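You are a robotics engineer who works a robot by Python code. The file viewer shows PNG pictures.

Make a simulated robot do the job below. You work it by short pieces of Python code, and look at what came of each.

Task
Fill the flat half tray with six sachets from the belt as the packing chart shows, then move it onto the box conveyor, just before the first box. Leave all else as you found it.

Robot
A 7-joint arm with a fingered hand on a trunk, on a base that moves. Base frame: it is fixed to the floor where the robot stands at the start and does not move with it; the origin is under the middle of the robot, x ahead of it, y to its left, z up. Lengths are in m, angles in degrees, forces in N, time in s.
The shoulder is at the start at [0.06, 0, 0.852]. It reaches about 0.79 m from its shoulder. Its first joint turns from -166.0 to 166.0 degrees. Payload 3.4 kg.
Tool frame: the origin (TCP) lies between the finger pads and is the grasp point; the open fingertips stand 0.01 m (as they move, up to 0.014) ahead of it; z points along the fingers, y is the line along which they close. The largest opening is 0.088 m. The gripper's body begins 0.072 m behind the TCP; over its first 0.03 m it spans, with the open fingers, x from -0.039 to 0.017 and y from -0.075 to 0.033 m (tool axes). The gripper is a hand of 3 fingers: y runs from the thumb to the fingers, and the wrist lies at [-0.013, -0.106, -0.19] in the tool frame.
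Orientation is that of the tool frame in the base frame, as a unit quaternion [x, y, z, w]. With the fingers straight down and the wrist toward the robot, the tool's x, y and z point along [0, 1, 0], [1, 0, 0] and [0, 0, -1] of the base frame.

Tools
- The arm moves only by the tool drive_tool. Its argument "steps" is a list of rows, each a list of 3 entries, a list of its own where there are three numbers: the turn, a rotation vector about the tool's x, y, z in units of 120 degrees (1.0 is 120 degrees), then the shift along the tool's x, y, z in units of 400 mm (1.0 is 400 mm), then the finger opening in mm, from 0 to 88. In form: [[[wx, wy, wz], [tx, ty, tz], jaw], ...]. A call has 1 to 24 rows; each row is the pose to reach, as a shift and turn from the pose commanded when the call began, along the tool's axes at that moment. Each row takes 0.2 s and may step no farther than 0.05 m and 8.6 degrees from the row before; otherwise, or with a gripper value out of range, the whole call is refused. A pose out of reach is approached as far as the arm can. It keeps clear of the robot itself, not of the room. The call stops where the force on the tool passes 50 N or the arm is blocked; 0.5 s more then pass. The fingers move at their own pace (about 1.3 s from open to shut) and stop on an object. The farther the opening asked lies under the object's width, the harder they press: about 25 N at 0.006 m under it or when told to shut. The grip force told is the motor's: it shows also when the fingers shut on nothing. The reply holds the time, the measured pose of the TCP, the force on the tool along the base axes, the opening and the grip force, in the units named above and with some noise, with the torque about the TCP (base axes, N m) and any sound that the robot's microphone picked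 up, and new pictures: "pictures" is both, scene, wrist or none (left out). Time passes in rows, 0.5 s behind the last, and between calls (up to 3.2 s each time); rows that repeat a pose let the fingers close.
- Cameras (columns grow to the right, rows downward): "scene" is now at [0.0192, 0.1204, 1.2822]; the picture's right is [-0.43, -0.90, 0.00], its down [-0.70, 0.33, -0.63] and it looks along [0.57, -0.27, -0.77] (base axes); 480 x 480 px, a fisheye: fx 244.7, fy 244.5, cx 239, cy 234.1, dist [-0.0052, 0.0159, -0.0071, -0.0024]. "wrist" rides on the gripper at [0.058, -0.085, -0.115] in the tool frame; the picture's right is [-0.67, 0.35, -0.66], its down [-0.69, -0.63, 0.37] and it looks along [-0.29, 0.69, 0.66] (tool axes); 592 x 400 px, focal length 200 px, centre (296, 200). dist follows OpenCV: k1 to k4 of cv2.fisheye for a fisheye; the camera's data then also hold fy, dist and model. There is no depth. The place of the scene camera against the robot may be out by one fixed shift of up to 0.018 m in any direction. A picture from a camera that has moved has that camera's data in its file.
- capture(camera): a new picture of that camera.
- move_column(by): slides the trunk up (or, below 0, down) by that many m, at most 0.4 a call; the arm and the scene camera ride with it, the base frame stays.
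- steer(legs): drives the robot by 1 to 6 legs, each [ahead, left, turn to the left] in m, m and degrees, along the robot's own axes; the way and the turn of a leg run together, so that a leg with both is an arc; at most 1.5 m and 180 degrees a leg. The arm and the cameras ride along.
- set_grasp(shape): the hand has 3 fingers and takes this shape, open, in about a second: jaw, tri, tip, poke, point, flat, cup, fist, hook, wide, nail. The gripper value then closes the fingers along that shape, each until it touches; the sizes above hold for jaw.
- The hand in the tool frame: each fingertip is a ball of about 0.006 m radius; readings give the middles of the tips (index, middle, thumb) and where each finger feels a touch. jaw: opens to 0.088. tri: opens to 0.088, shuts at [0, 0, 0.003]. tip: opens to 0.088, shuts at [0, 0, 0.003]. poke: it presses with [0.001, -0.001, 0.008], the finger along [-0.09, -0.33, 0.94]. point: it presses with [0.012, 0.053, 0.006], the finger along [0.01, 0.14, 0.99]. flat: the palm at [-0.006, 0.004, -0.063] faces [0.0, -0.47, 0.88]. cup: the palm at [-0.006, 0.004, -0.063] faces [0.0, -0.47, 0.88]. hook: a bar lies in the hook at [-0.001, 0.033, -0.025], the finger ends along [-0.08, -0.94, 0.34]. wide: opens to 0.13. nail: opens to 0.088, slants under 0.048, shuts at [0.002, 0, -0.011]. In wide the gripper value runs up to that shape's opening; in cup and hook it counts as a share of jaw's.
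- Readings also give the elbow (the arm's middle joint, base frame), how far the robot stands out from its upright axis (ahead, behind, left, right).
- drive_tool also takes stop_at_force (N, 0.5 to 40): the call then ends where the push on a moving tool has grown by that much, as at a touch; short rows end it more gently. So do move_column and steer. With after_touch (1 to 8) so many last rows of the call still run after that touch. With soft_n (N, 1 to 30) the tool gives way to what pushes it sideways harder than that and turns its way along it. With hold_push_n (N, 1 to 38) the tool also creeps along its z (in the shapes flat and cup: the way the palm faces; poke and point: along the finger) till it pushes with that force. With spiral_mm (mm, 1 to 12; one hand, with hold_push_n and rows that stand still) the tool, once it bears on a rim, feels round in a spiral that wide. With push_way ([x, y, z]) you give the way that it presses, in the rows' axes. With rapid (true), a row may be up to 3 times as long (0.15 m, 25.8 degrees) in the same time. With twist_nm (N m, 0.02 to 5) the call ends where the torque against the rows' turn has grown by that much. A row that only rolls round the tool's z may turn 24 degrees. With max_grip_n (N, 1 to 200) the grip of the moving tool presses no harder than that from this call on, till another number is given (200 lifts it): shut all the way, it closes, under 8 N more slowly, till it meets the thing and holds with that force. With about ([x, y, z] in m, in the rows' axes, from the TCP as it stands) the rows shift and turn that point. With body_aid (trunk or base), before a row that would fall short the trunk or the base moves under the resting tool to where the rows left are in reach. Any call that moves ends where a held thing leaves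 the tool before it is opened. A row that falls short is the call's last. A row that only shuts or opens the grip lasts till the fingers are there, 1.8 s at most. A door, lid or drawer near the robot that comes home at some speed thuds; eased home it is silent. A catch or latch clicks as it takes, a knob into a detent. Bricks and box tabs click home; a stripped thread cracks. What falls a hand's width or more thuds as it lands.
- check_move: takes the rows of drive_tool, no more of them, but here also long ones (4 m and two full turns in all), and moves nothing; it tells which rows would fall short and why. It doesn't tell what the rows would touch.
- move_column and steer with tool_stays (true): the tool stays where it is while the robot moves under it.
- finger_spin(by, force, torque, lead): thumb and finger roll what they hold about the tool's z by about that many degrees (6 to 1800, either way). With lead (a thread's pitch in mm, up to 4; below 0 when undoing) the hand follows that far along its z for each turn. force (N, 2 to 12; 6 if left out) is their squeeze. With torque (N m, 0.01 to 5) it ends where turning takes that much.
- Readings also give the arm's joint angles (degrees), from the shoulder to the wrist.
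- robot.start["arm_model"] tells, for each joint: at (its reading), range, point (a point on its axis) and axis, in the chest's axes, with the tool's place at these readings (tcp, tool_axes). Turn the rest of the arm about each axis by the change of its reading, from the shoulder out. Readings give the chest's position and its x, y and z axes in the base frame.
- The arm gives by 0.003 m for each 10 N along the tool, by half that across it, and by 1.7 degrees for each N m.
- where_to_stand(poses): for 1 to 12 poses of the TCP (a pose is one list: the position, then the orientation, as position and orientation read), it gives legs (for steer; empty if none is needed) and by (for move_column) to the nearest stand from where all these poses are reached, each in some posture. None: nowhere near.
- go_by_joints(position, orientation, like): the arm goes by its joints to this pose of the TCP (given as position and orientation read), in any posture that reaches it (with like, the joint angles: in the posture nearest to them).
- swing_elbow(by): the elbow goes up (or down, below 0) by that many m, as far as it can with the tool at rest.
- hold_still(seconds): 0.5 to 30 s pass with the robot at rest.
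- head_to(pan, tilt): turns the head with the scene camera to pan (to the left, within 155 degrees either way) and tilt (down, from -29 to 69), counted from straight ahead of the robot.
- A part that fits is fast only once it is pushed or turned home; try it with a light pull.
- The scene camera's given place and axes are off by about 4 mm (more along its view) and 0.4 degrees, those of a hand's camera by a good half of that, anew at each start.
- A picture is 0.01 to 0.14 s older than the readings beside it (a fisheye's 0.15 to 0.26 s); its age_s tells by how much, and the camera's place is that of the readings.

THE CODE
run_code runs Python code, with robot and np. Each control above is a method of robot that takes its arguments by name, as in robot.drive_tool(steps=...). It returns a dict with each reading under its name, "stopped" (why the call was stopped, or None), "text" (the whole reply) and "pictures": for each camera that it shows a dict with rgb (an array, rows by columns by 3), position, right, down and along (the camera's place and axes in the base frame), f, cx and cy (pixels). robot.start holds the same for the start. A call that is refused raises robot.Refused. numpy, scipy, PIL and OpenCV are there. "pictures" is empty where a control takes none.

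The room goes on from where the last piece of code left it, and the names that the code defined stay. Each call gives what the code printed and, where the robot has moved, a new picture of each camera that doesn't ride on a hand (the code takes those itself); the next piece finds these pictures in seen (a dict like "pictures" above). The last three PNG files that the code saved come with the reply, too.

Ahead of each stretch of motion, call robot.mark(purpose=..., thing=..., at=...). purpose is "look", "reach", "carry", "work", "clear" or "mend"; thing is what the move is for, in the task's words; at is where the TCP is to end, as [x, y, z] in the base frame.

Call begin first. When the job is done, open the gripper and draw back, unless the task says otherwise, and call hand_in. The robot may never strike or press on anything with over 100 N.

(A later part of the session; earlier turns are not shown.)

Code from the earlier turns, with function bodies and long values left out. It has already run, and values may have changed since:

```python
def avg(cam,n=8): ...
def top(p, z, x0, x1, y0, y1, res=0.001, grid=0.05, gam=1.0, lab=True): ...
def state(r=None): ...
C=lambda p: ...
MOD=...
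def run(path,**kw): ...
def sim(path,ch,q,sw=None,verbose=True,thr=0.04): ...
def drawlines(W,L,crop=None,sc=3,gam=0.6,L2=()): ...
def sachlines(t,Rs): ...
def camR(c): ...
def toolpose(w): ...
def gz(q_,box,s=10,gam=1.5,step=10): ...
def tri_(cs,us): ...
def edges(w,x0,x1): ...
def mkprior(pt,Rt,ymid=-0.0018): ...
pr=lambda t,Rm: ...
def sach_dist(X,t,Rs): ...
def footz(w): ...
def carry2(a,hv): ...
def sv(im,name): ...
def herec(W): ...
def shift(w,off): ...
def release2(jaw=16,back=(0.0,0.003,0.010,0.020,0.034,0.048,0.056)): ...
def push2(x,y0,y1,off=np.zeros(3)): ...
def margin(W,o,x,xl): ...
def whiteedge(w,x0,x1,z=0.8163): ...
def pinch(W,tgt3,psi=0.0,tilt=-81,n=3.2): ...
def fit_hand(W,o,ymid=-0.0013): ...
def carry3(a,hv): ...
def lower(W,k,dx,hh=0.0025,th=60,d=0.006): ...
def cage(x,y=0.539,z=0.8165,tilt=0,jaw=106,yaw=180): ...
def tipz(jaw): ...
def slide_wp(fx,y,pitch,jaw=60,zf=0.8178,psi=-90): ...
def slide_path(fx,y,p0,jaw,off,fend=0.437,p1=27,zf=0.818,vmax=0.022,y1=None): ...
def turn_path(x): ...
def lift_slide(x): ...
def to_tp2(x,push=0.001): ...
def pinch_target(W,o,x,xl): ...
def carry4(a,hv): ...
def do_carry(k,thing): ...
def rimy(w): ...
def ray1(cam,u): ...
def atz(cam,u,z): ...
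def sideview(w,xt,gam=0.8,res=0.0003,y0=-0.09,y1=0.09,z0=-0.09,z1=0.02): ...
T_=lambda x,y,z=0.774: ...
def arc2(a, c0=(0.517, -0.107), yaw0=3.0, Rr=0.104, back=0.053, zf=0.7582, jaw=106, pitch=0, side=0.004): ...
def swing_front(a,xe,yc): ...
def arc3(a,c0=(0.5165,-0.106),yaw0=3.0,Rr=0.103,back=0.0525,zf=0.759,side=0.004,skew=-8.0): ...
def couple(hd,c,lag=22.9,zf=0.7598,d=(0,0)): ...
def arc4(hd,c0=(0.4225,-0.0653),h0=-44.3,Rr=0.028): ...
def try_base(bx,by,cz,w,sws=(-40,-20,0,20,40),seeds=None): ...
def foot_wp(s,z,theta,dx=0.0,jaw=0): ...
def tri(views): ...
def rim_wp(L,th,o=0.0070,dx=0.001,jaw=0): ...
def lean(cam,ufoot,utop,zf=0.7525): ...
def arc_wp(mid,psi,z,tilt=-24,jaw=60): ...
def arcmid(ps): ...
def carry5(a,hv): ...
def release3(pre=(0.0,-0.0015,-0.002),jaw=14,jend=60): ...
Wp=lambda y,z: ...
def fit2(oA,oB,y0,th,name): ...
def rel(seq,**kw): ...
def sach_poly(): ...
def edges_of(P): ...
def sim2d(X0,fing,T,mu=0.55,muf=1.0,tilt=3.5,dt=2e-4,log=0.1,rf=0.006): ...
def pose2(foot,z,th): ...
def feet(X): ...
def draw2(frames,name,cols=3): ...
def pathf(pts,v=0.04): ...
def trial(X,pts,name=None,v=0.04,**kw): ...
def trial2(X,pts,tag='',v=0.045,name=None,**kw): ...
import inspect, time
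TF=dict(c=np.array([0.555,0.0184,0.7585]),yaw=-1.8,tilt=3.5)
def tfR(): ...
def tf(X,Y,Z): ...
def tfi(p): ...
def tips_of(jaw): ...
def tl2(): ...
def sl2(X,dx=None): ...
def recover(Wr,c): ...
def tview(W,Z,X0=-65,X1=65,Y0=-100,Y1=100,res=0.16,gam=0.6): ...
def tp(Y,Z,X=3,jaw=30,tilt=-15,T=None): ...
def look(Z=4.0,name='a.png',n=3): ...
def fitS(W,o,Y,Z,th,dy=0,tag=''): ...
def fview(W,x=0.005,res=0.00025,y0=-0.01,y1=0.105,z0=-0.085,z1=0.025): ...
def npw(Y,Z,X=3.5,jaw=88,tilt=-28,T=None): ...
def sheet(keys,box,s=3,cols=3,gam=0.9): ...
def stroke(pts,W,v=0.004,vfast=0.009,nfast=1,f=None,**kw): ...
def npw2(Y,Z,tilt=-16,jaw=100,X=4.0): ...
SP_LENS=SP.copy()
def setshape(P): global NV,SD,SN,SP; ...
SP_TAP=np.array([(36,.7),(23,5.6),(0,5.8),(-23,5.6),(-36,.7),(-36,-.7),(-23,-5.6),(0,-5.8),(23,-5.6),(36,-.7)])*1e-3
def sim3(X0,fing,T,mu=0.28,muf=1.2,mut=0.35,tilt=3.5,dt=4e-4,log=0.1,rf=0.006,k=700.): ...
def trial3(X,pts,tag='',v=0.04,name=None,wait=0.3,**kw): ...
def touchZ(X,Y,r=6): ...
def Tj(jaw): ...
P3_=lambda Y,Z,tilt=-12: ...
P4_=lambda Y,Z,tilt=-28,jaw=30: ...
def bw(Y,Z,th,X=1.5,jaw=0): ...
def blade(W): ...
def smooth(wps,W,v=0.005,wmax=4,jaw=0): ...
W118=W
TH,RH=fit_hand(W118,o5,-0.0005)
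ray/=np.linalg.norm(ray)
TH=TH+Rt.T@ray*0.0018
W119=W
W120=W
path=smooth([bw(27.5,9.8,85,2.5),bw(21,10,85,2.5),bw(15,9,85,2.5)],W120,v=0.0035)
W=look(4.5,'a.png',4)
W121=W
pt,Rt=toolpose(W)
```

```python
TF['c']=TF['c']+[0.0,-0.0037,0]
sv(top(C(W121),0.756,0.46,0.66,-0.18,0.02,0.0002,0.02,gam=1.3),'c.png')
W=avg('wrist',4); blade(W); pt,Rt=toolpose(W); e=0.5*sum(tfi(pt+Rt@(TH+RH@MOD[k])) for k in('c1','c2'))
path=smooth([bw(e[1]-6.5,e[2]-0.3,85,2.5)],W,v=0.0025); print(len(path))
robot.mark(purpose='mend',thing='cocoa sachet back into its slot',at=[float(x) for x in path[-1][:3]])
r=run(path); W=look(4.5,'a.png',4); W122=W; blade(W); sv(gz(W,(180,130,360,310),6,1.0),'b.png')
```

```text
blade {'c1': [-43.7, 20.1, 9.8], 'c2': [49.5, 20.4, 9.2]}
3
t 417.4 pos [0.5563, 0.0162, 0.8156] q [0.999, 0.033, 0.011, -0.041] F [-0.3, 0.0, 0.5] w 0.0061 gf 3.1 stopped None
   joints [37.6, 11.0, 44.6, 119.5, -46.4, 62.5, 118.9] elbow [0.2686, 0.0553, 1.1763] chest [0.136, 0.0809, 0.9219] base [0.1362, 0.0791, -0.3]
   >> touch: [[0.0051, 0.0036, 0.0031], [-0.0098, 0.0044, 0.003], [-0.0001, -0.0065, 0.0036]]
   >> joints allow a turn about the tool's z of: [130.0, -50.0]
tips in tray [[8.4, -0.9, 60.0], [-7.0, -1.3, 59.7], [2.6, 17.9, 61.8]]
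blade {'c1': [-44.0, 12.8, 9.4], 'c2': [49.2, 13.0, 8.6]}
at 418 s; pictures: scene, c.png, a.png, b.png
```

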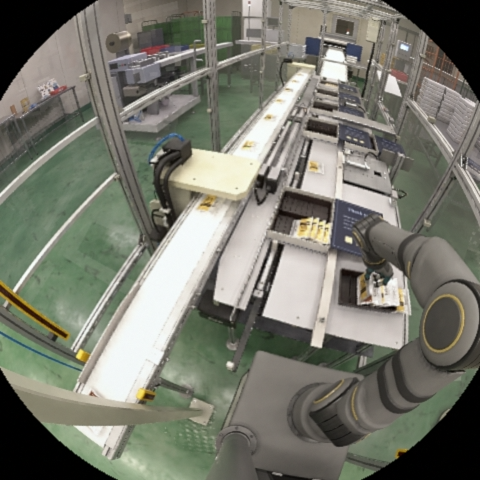

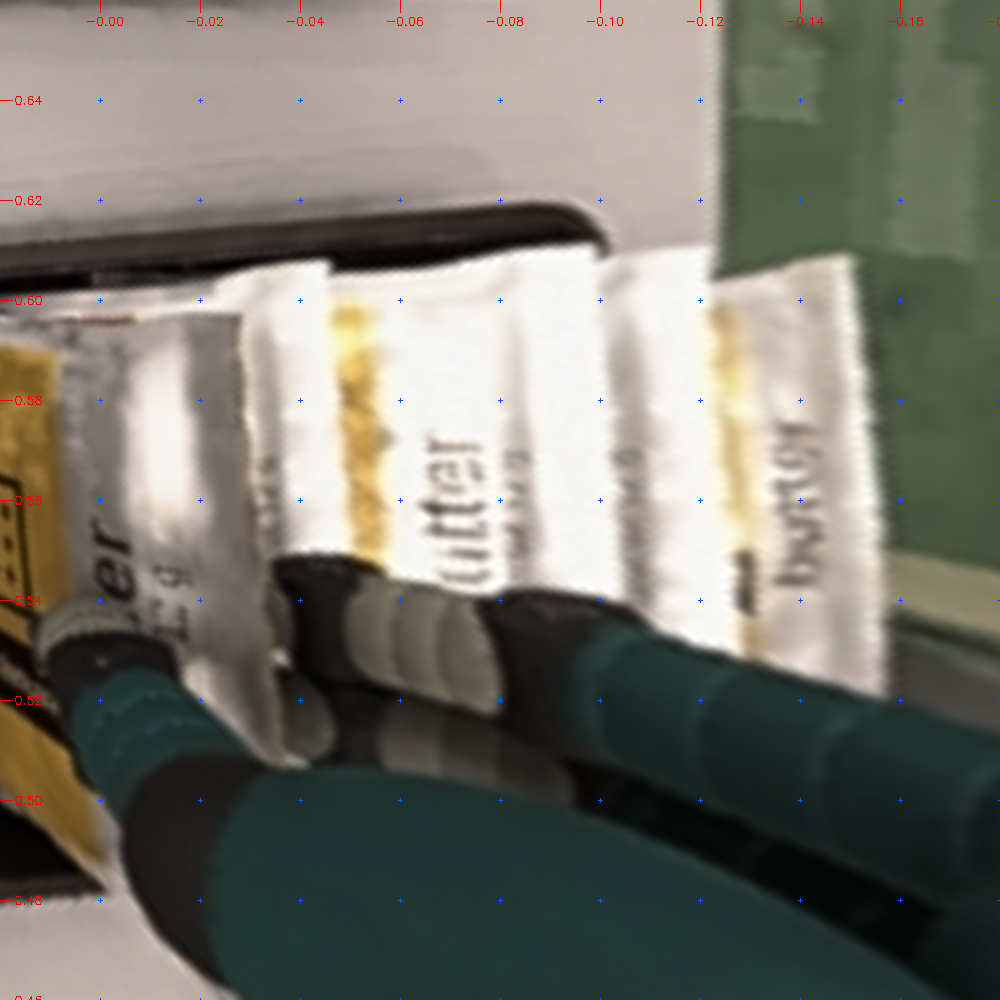

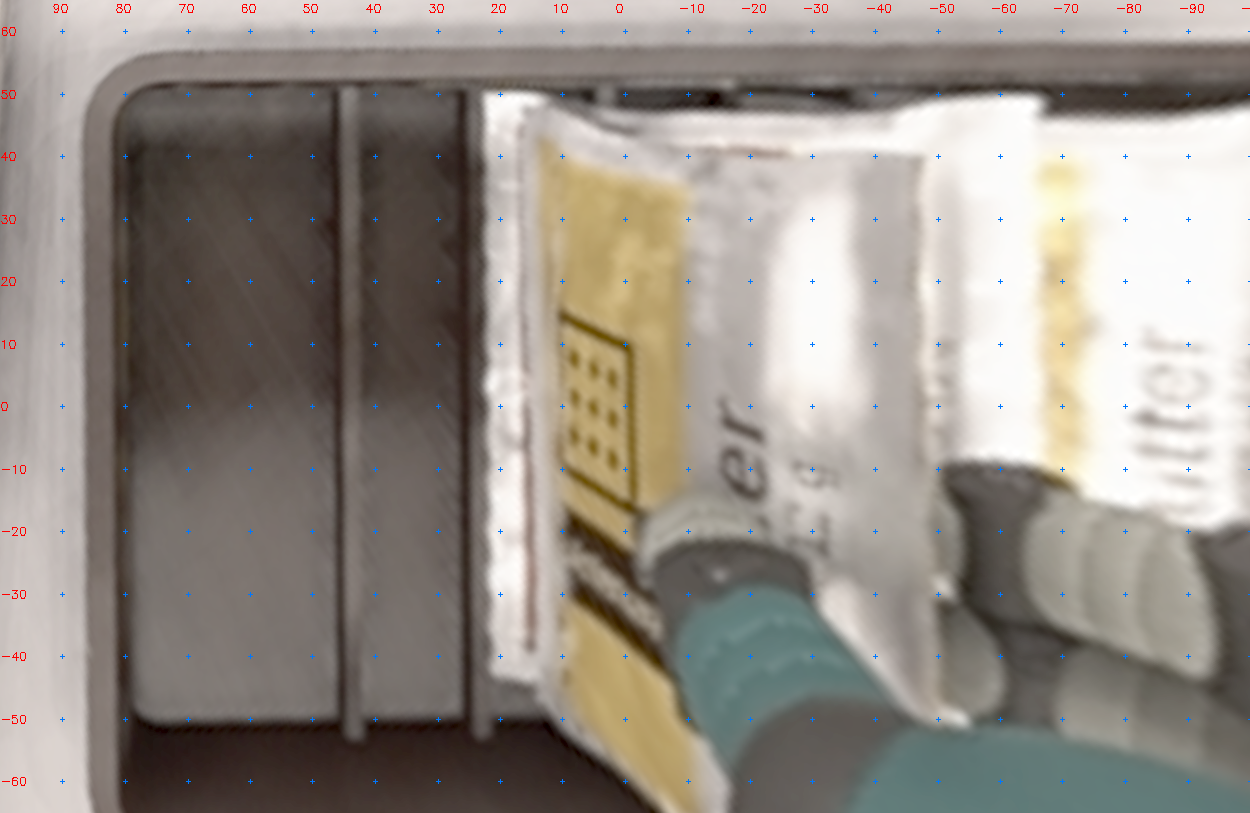

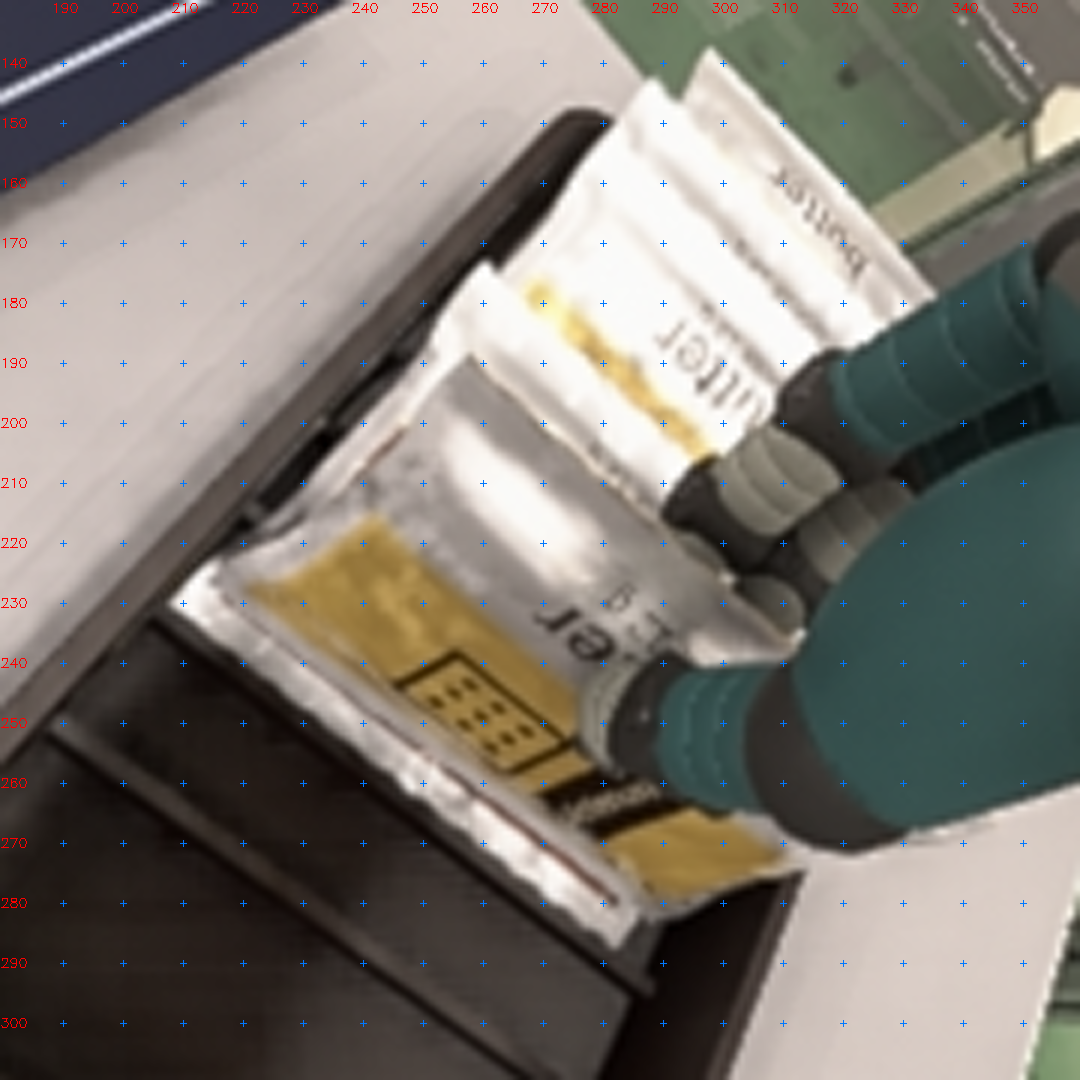

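```python
def stackrun(n,mu,k,name=None,drop=0):
    ths=[43,39,37,36,35.5,35][:n]; X=np.array([pose2(-52.8+20.4*i,0.9,ths[i]+0.6*(i+1)+(drop if i==n-1 else 0)) for i in range(n)])
    o,ty=sim3(X,lambda t:(0.,0.2),1.2,mu=mu,tilt=0,k=k,dt=3e-4)
    print(n,mu,k,drop,[tuple(float(a) for a in f_) for f_ in feet(o[-1][1])])
    if name: draw2(o[:12],name)
t0=time.time()
setshape(SP_TAP)
stackrun(6,0.3,700); stackrun(6,0.12,700,'a.png'); stackrun(4,0.12,700,drop=20); stackrun(5,0.25,700,drop=20)
setshape(SP_LENS); stackrun(6,0.25,700); stackrun(6,0.1,700,'b.png')
print(time.time()-t0)
```

```text
6 0.3 700 0 [(-53.0, 0.4, 44.0), (-32.5, 0.3, 41.0), (-12.1, 0.4, 39.0), (8.3, 0.4, 37.0), (28.7, 0.4, 36.0), (49.1, 0.5, 35.0)]
6 0.12 700 0 [(-52.9, 0.4, 44.0), (-32.5, 0.4, 41.0), (-12.1, 0.4, 39.0), (8.3, 0.4, 37.0), (28.7, 0.4, 36.0), (49.2, 0.5, 35.0)]
4 0.12 700 20 [(-52.9, 0.4, 44.0), (-32.5, 0.4, 41.0), (-12.1, 0.4, 39.0), (8.3, 0.5, 37.0)]
5 0.25 700 20 [(-52.9, 0.4, 44.0), (-32.5, 0.4, 41.0), (-12.1, 0.4, 39.0), (8.3, 0.4, 37.0), (28.7, 0.5, 36.0)]
6 0.25 700 0 [(-53.0, 0.4, 44.0), (-32.6, 0.4, 40.0), (-12.1, 0.4, 37.0), (8.3, 0.4, 36.0), (28.7, 0.5, 35.0), (49.2, 0.5, 34.0)]
6 0.1 700 0 [(-52.9, 0.4, 44.0), (-32.5, 0.4, 40.0), (-12.1, 0.4, 37.0), (8.3, 0.4, 36.0), (28.7, 0.5, 35.0), (49.2, 0.5, 34.0)]
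37.958503007888794
at 418 s; pictures: a.png, b.png
```

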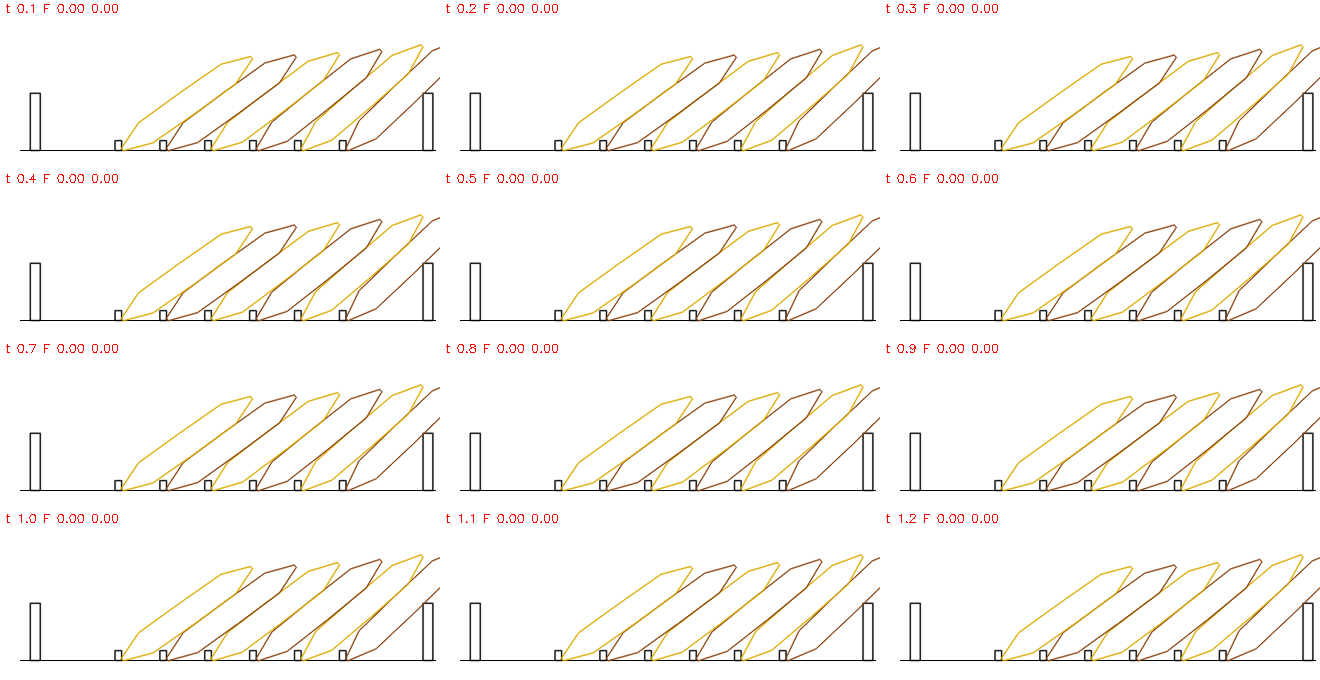

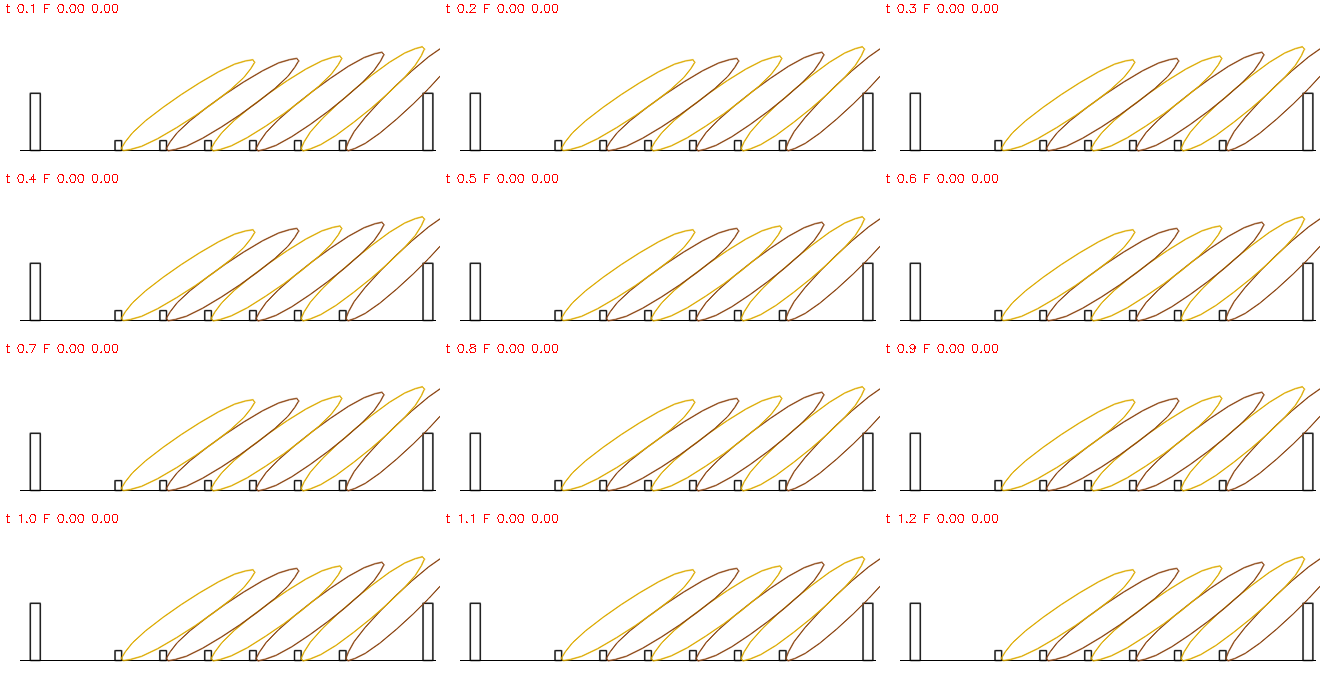

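```python
TF['c']=TF['c']+[0.0,-0.0072,0]
W=avg('wrist',3); blade(W)
w_a=bw(24,9.6,85,2.5); w_a2=bw(45,11,84,2); w_b=bw(80,9.5,82,1.5)
TF.update(c=np.array([0.5540,0.0218,0.752]),yaw=1.0,tilt=0.0); w_c=bw(83.5,9,81.5,0)
path=smooth([w_a,w_a2,w_b],W,v=0.009); p2=smooth([w_b,w_c],W,v=0.0035); n0=len(smooth([w_b],W,v=0.0035)); path=np.vstack([path,p2[n0:]]); print(len(path),path[-1].round(3)); sim(path,*state()[2:])
robot.mark(purpose='mend',thing='tray back to the guide rail',at=[float(x) for x in path[-1][:3]])
r=run(path); W=look(26,'a.png',3); W123=W; blade(W); sv(gz(W,(190,90,380,310),5,1.0),'b.png')
```

```text
blade {'c1': [-43.5, 20.1, 9.4], 'c2': [49.7, 20.2, 8.5]}
15 [  0.553   0.095   0.815 -81.644  -8.296   0.     -7.792]
 rows 15 bad 0 qend [ 29.  15.  49. 116. -42.  70. 129.] qmin [ 29.  11.  45. 116. -46.  62. 119.] qmax [ 38.  15.  49. 120. -42.  70. 129.] maxstep [1. 0. 1. 0. 1. 1. 1.] elbow [0.29 0.06 1.17]
  near: {'rail': (0.033, 'thumb'), 'tray': (0.014, 'tip'), 'stack': (0.018, 'pip')}
t 425.3 pos [0.5523, 0.0957, 0.8135] q [0.997, 0.003, 0.008, -0.073] F [0.3, 0.5, 0.3] w 0.0061 gf 3.1 stopped None
   joints [30.8, 15.7, 50.5, 115.5, -42.2, 70.5, 129.7] elbow [0.2894, 0.054, 1.1716] chest [0.1366, 0.0811, 0.9212] base [0.1362, 0.0791, -0.3]
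   >> touch: [[0.0057, 0.0028, 0.0032], [-0.0097, 0.0036, 0.0029], [-0.0003, -0.0054, 0.0028]]
   >> joints allow a turn about the tool's z of: [120.0, -60.0]
tips in tray [[5.3, 66.1, 57.3], [-10.1, 65.7, 57.1], [-0.4, 84.8, 60.4]]
blade {'c1': [-47.4, 83.1, 8.1], 'c2': [45.7, 83.0, 6.6]}
at 426 s; pictures: scene, a.png, b.png
```

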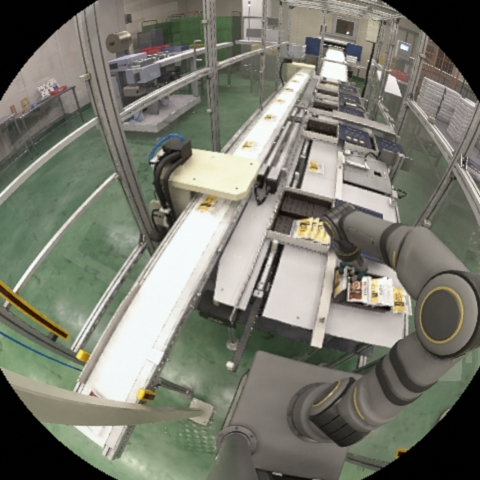

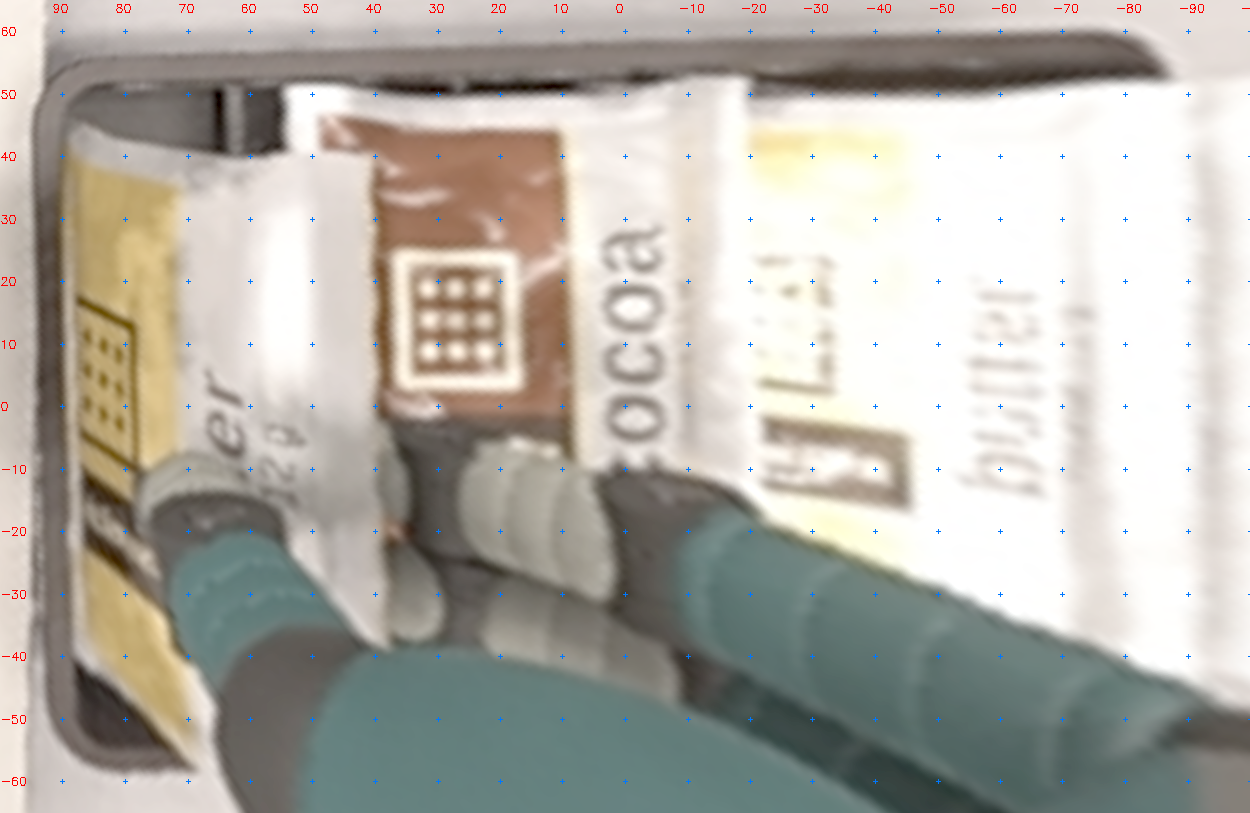

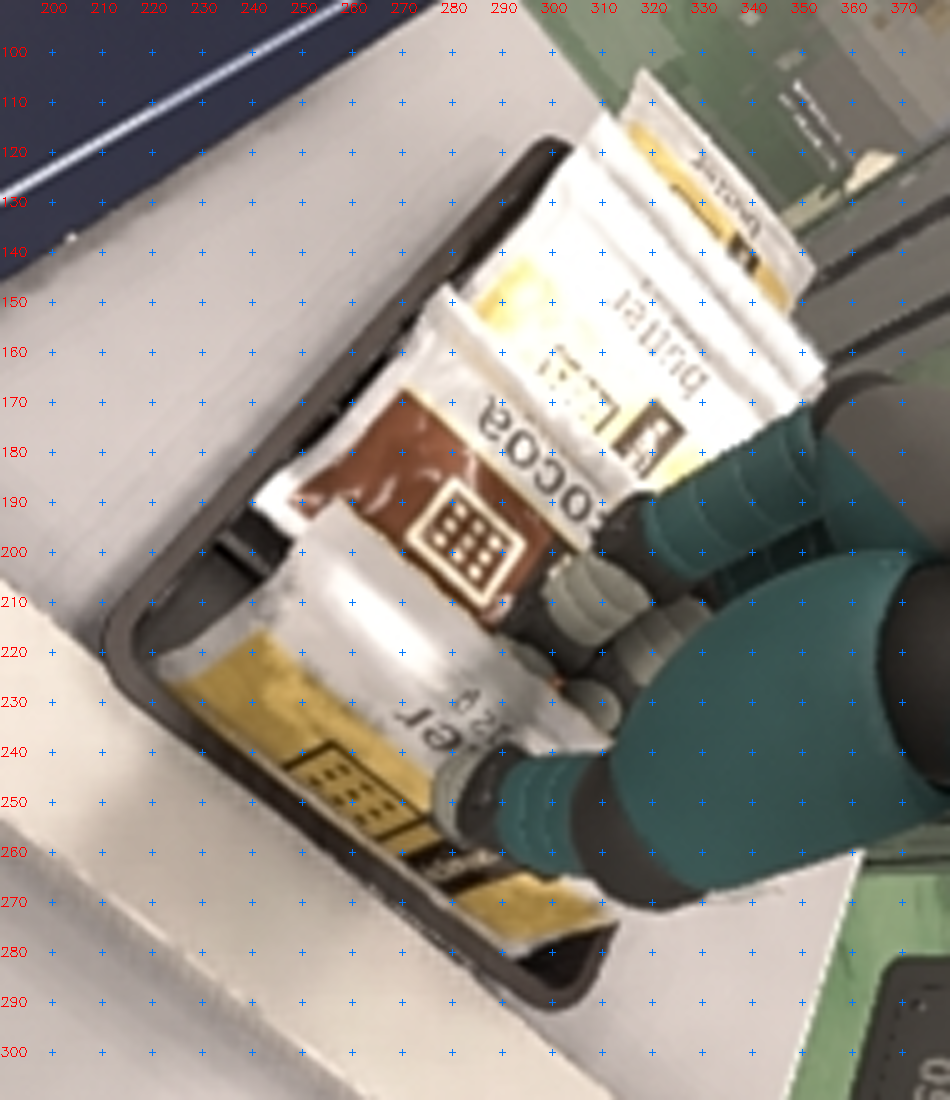

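```python
TF['c']=TF['c']+[0.0003,0.0,0]; TF['yaw']=2.4
path=smooth([bw(76,17,83,1),bw(55,31,85,2),bw(-28,34,85,3),bw(-37,27,85,3)],W123,v=0.02)
print(len(path)); sim(path,*state()[2:])
robot.mark(purpose='mend',thing='cocoa sachet to where it can be pinched',at=[float(x) for x in path[-1][:3]])
r=run(path); W=look(20,'a.png',4); W124=W; blade(W); sv(tview(W,4.5),'c.png'); sv(gz(W,(180,130,380,350),5,1.0),'b.png'); print(tfi(C(W)['position']).round(1))
```

```text
9
 rows 9 bad 0 qend [ 43.   9.  44. 117. -45.  62. 112.] qmin [ 31.   8.  44. 116. -45.  62. 112.] qmax [ 43.  16.  51. 117. -42.  72. 130.] maxstep [2. 2. 1. 1. 1. 2. 3.] elbow [0.26 0.05 1.17]
  near: {'tray': (0.022, 'tip'), 'stack': (0.005, 'tip')}
t 428.4 pos [0.5604, -0.0211, 0.8352] q [0.999, 0.018, 0.009, -0.042] F [1.1, 0.0, 0.7] w 0.0061 gf 3.0 stopped None
   joints [41.4, 9.4, 42.0, 116.6, -44.5, 62.4, 111.7] elbow [0.2647, 0.0543, 1.1752] chest [0.1365, 0.081, 0.9212] base [0.1362, 0.0791, -0.3]
   >> touch: [[0.0049, 0.0031, 0.003], [-0.0096, 0.0037, 0.0025], [0.0001, -0.0062, 0.0032]]
   >> joints allow a turn about the tool's z of: [130.0, -50.0]
tips in tray [[8.1, -51.4, 77.7], [-7.3, -51.8, 77.5], [2.2, -32.5, 79.6]]
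blade {'c1': [-44.6, -37.7, 27.4], 'c2': [48.5, -37.4, 26.1]}
[ 62.2  34.7 207.1]
at 428 s; pictures: scene, a.png, c.png, b.png
```

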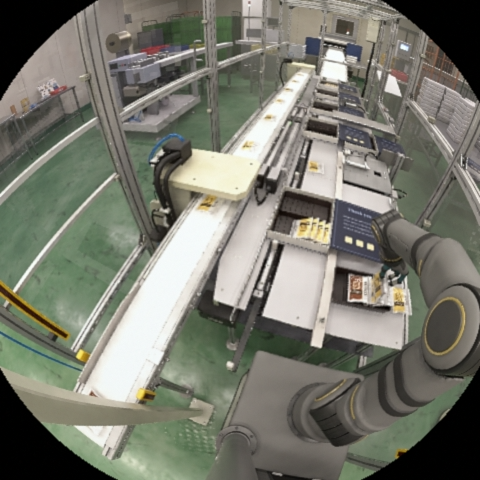

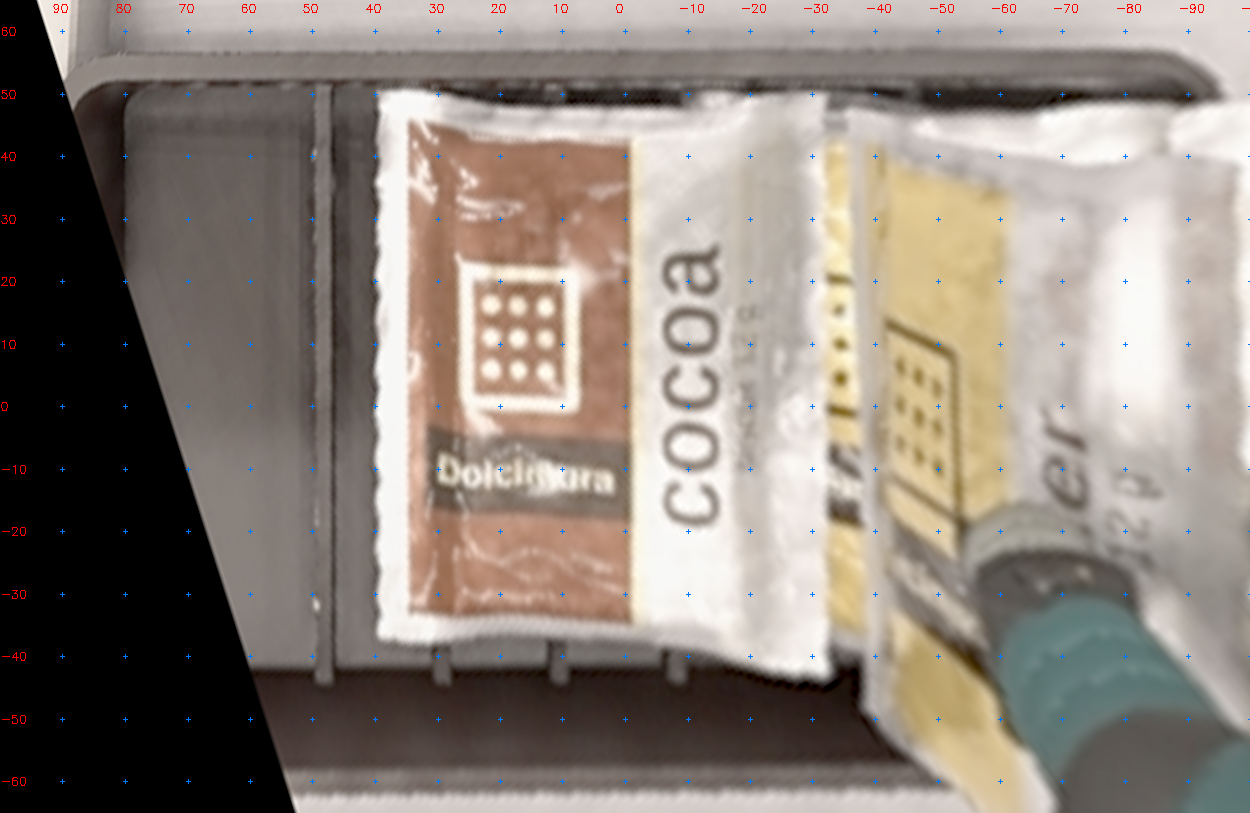

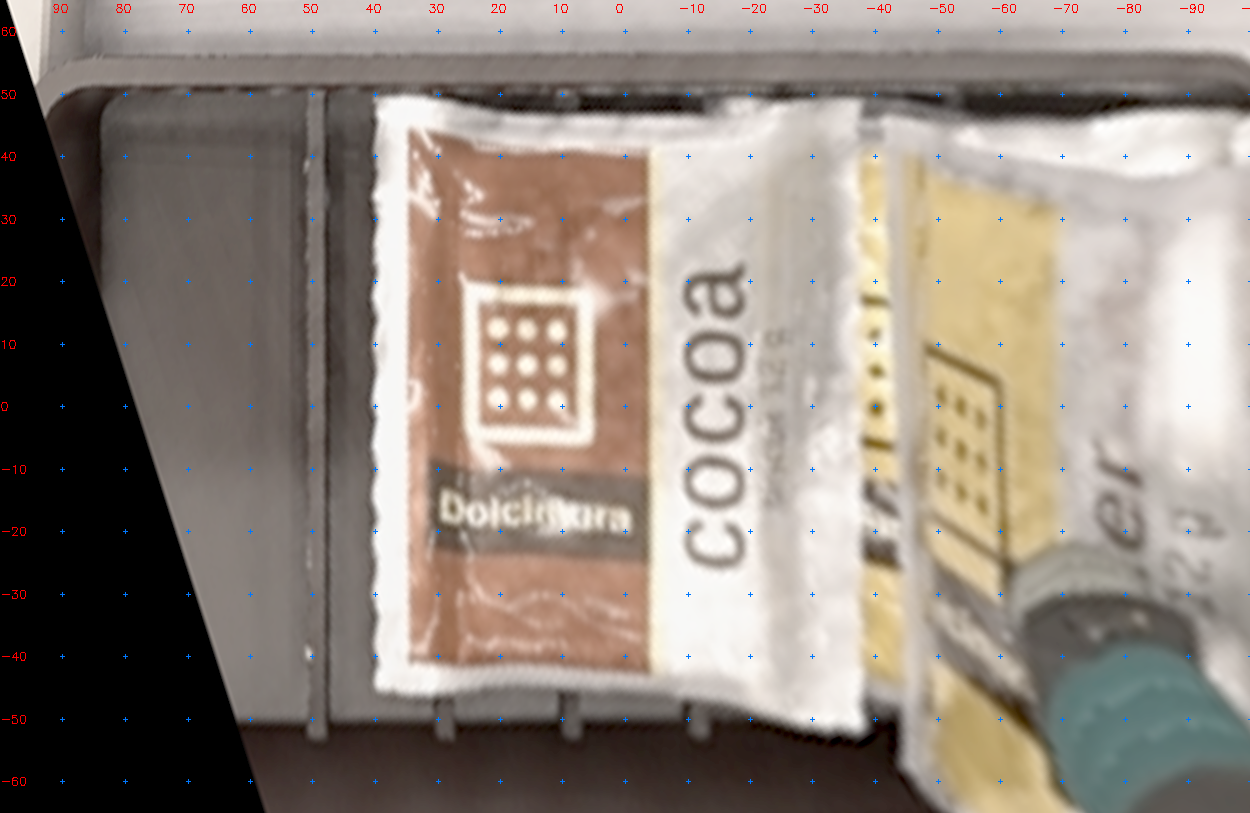

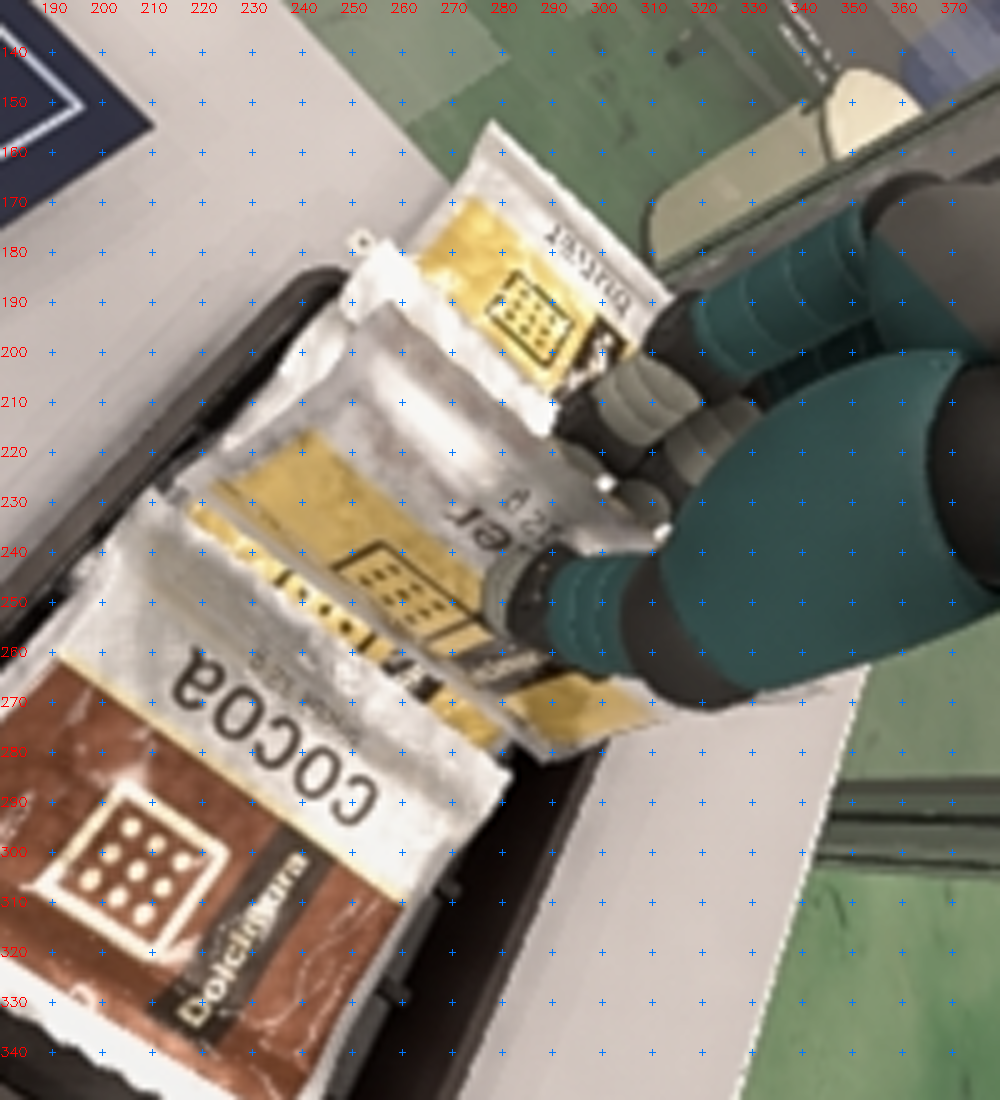

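```python
import inspect
W=look(4.5,'a.png',4); blade(W)
sv(gz(W,(150,130,420,380),4,1.0),'b.png')
```

```text
tips in tray [[8.1, -51.4, 77.7], [-7.3, -51.8, 77.5], [2.2, -32.5, 79.6]]
blade {'c1': [-44.6, -37.7, 27.4], 'c2': [48.5, -37.4, 26.1]}
at 428 s; pictures: a.png, b.png
```

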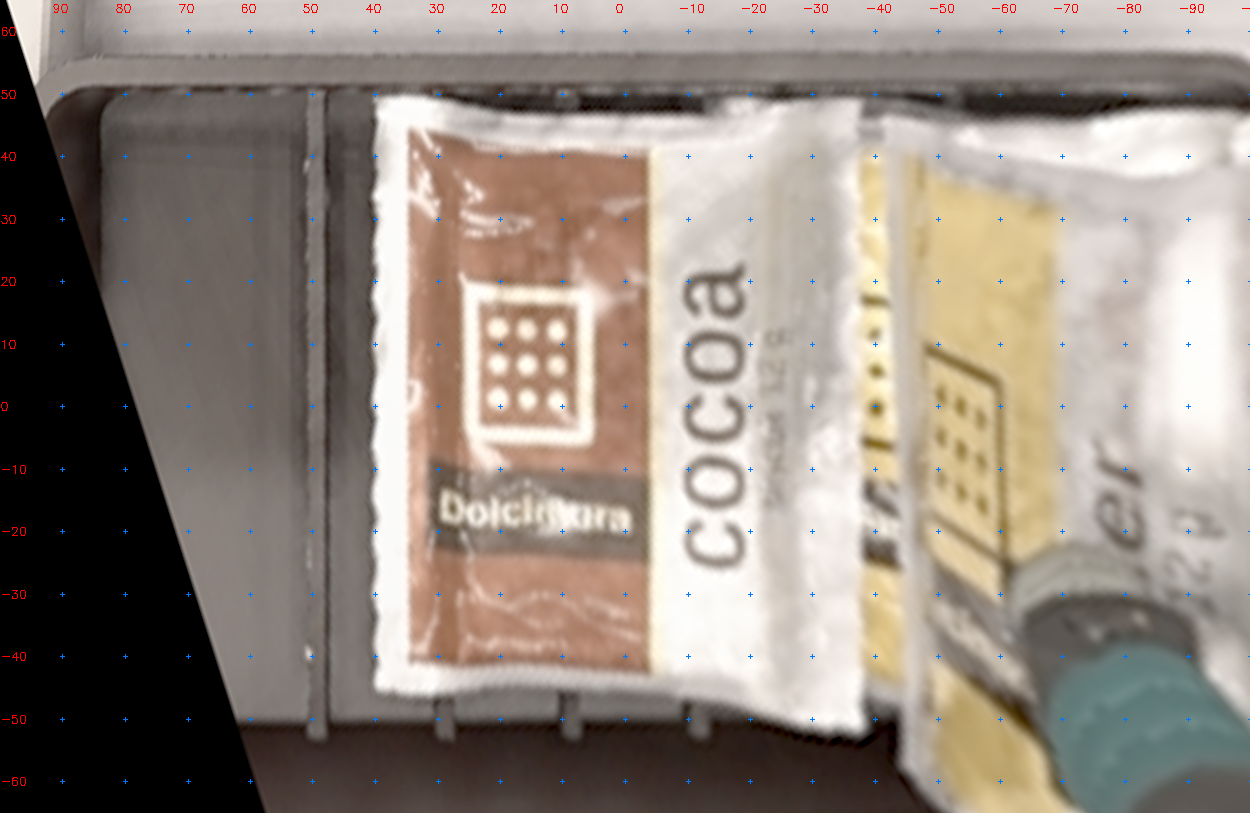

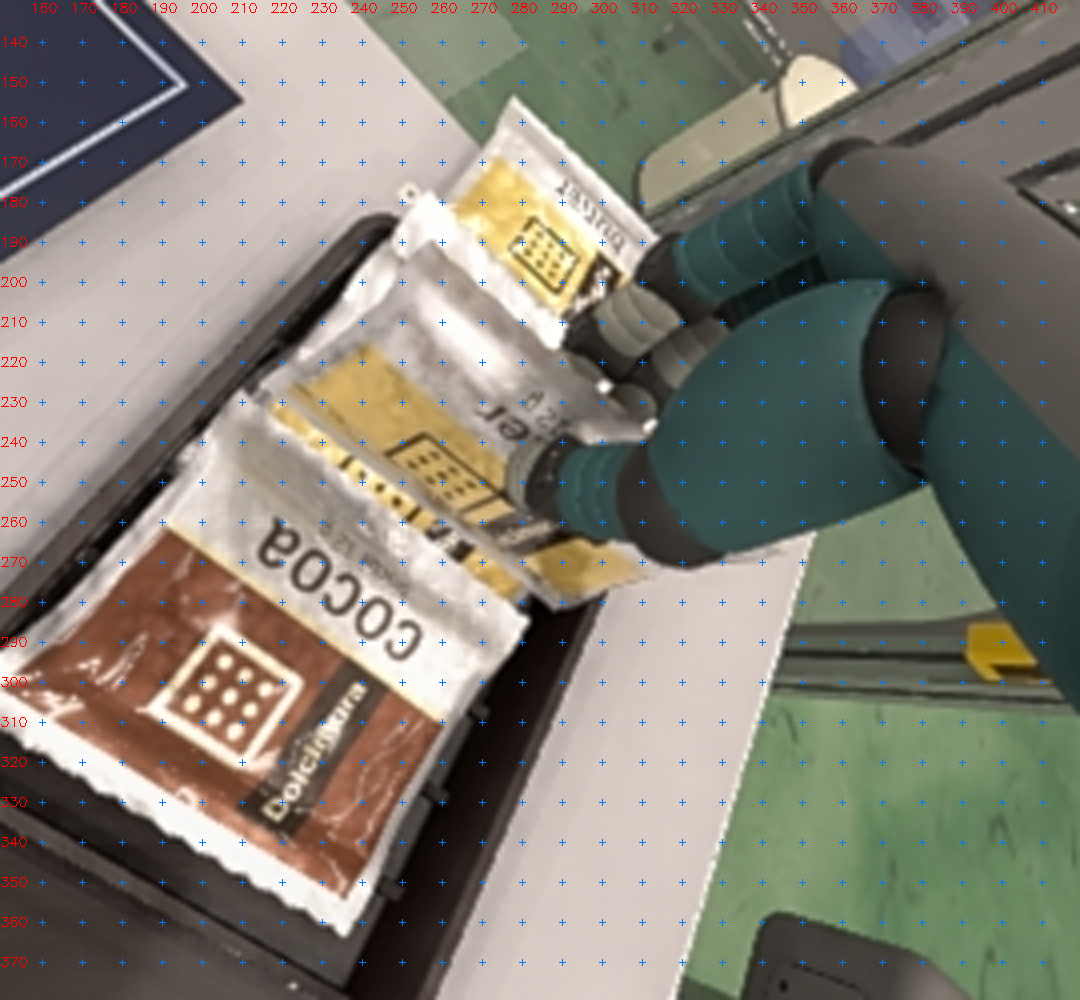

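```python
cam=tfi(np.array(C(W)['position'])); print(cam)
def ray(Yapp,Z,Z0=4.5): return Yapp+(cam[1]-Yapp)*(Z-Z0)/(cam[2]-Z0)
for Z in (18,20,22): print('C top',Z,ray(-37.5,Z))
for Z in (23,25,27,29): print('D edge',Z,ray(-43.3,Z))
sv(tview(W,22,X0=-60,X1=60,Y0=-70,Y1=0,res=0.11,gam=0.9),'a.png')
```

```text
[ 62.2285  34.6633 207.0825]
C top 18 -32.69107062597183
C top 20 -31.97863664463432
C top 22 -31.266202663296816
D edge 23 -36.180324804714125
D edge 25 -35.41063018900754
D edge 27 -34.640935573300965
D edge 29 -33.87124095759438
at 428 s; pictures: a.png
```

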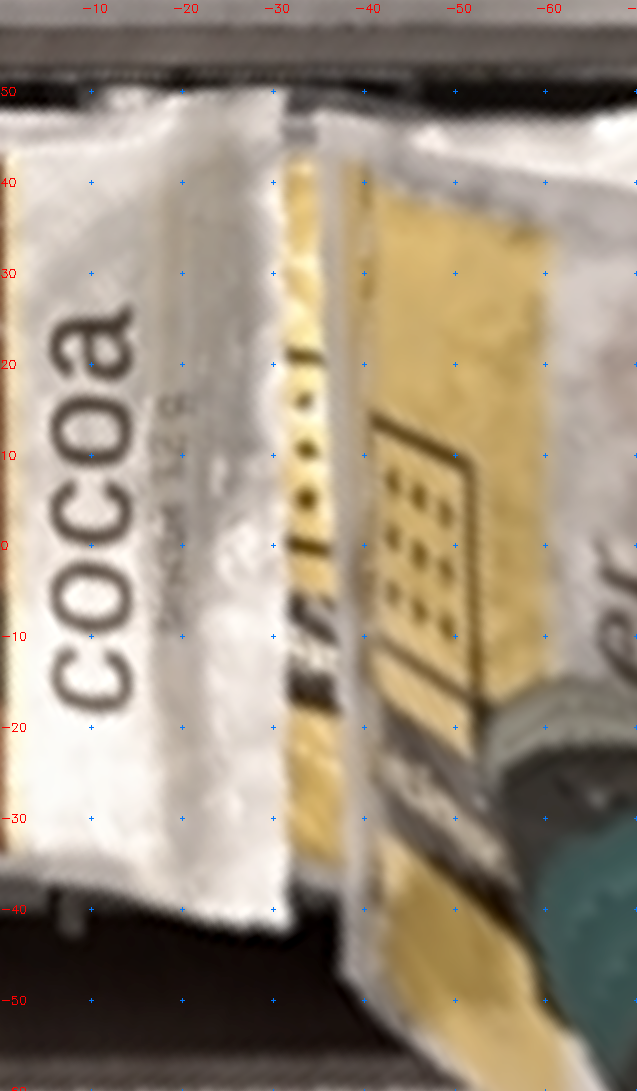

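```python
robot.mark(purpose='mend',thing='cocoa sachet (#4) lying out of its slot',at=[0.560,0.026,0.816])
path=smooth([bw(-37.6,20.0,85,2.5),bw(-24,11.6,85,2.5),bw(-18.5,8,85,2.5)],W,v=0.004)
print(len(path)); r=run(path)
W=look(4.5,'a.png',3); blade(W)
sv(gz(W,(150,130,420,380),4,1.0),'b.png')
```

```text
8
t 430.4 pos [0.5591, 0.0003, 0.8145] q [0.999, 0.018, 0.009, -0.041] F [-0.4, -0.7, 0.2] w 0.005 gf 3.6 stopped None
   joints [38.0, 12.2, 42.3, 118.1, -47.0, 62.5, 118.0] elbow [0.2764, 0.0496, 1.1699] chest [0.1365, 0.0811, 0.9212] base [0.1362, 0.0791, -0.3]
   >> touch: [[0.0052, 0.0046, 0.0033], [-0.0092, 0.0038, 0.0026], [0.0004, -0.0055, 0.003]]
   >> joints allow a turn about the tool's z of: [130.0, -50.0]
tips in tray [[8.6, -30.3, 59.2], [-6.8, -30.7, 59.0], [4.3, -10.5, 61.3]]
blade {'c1': [-44.0, -16.6, 8.9], 'c2': [49.1, -16.4, 7.7]}
at 431 s; pictures: scene, a.png, b.png
```

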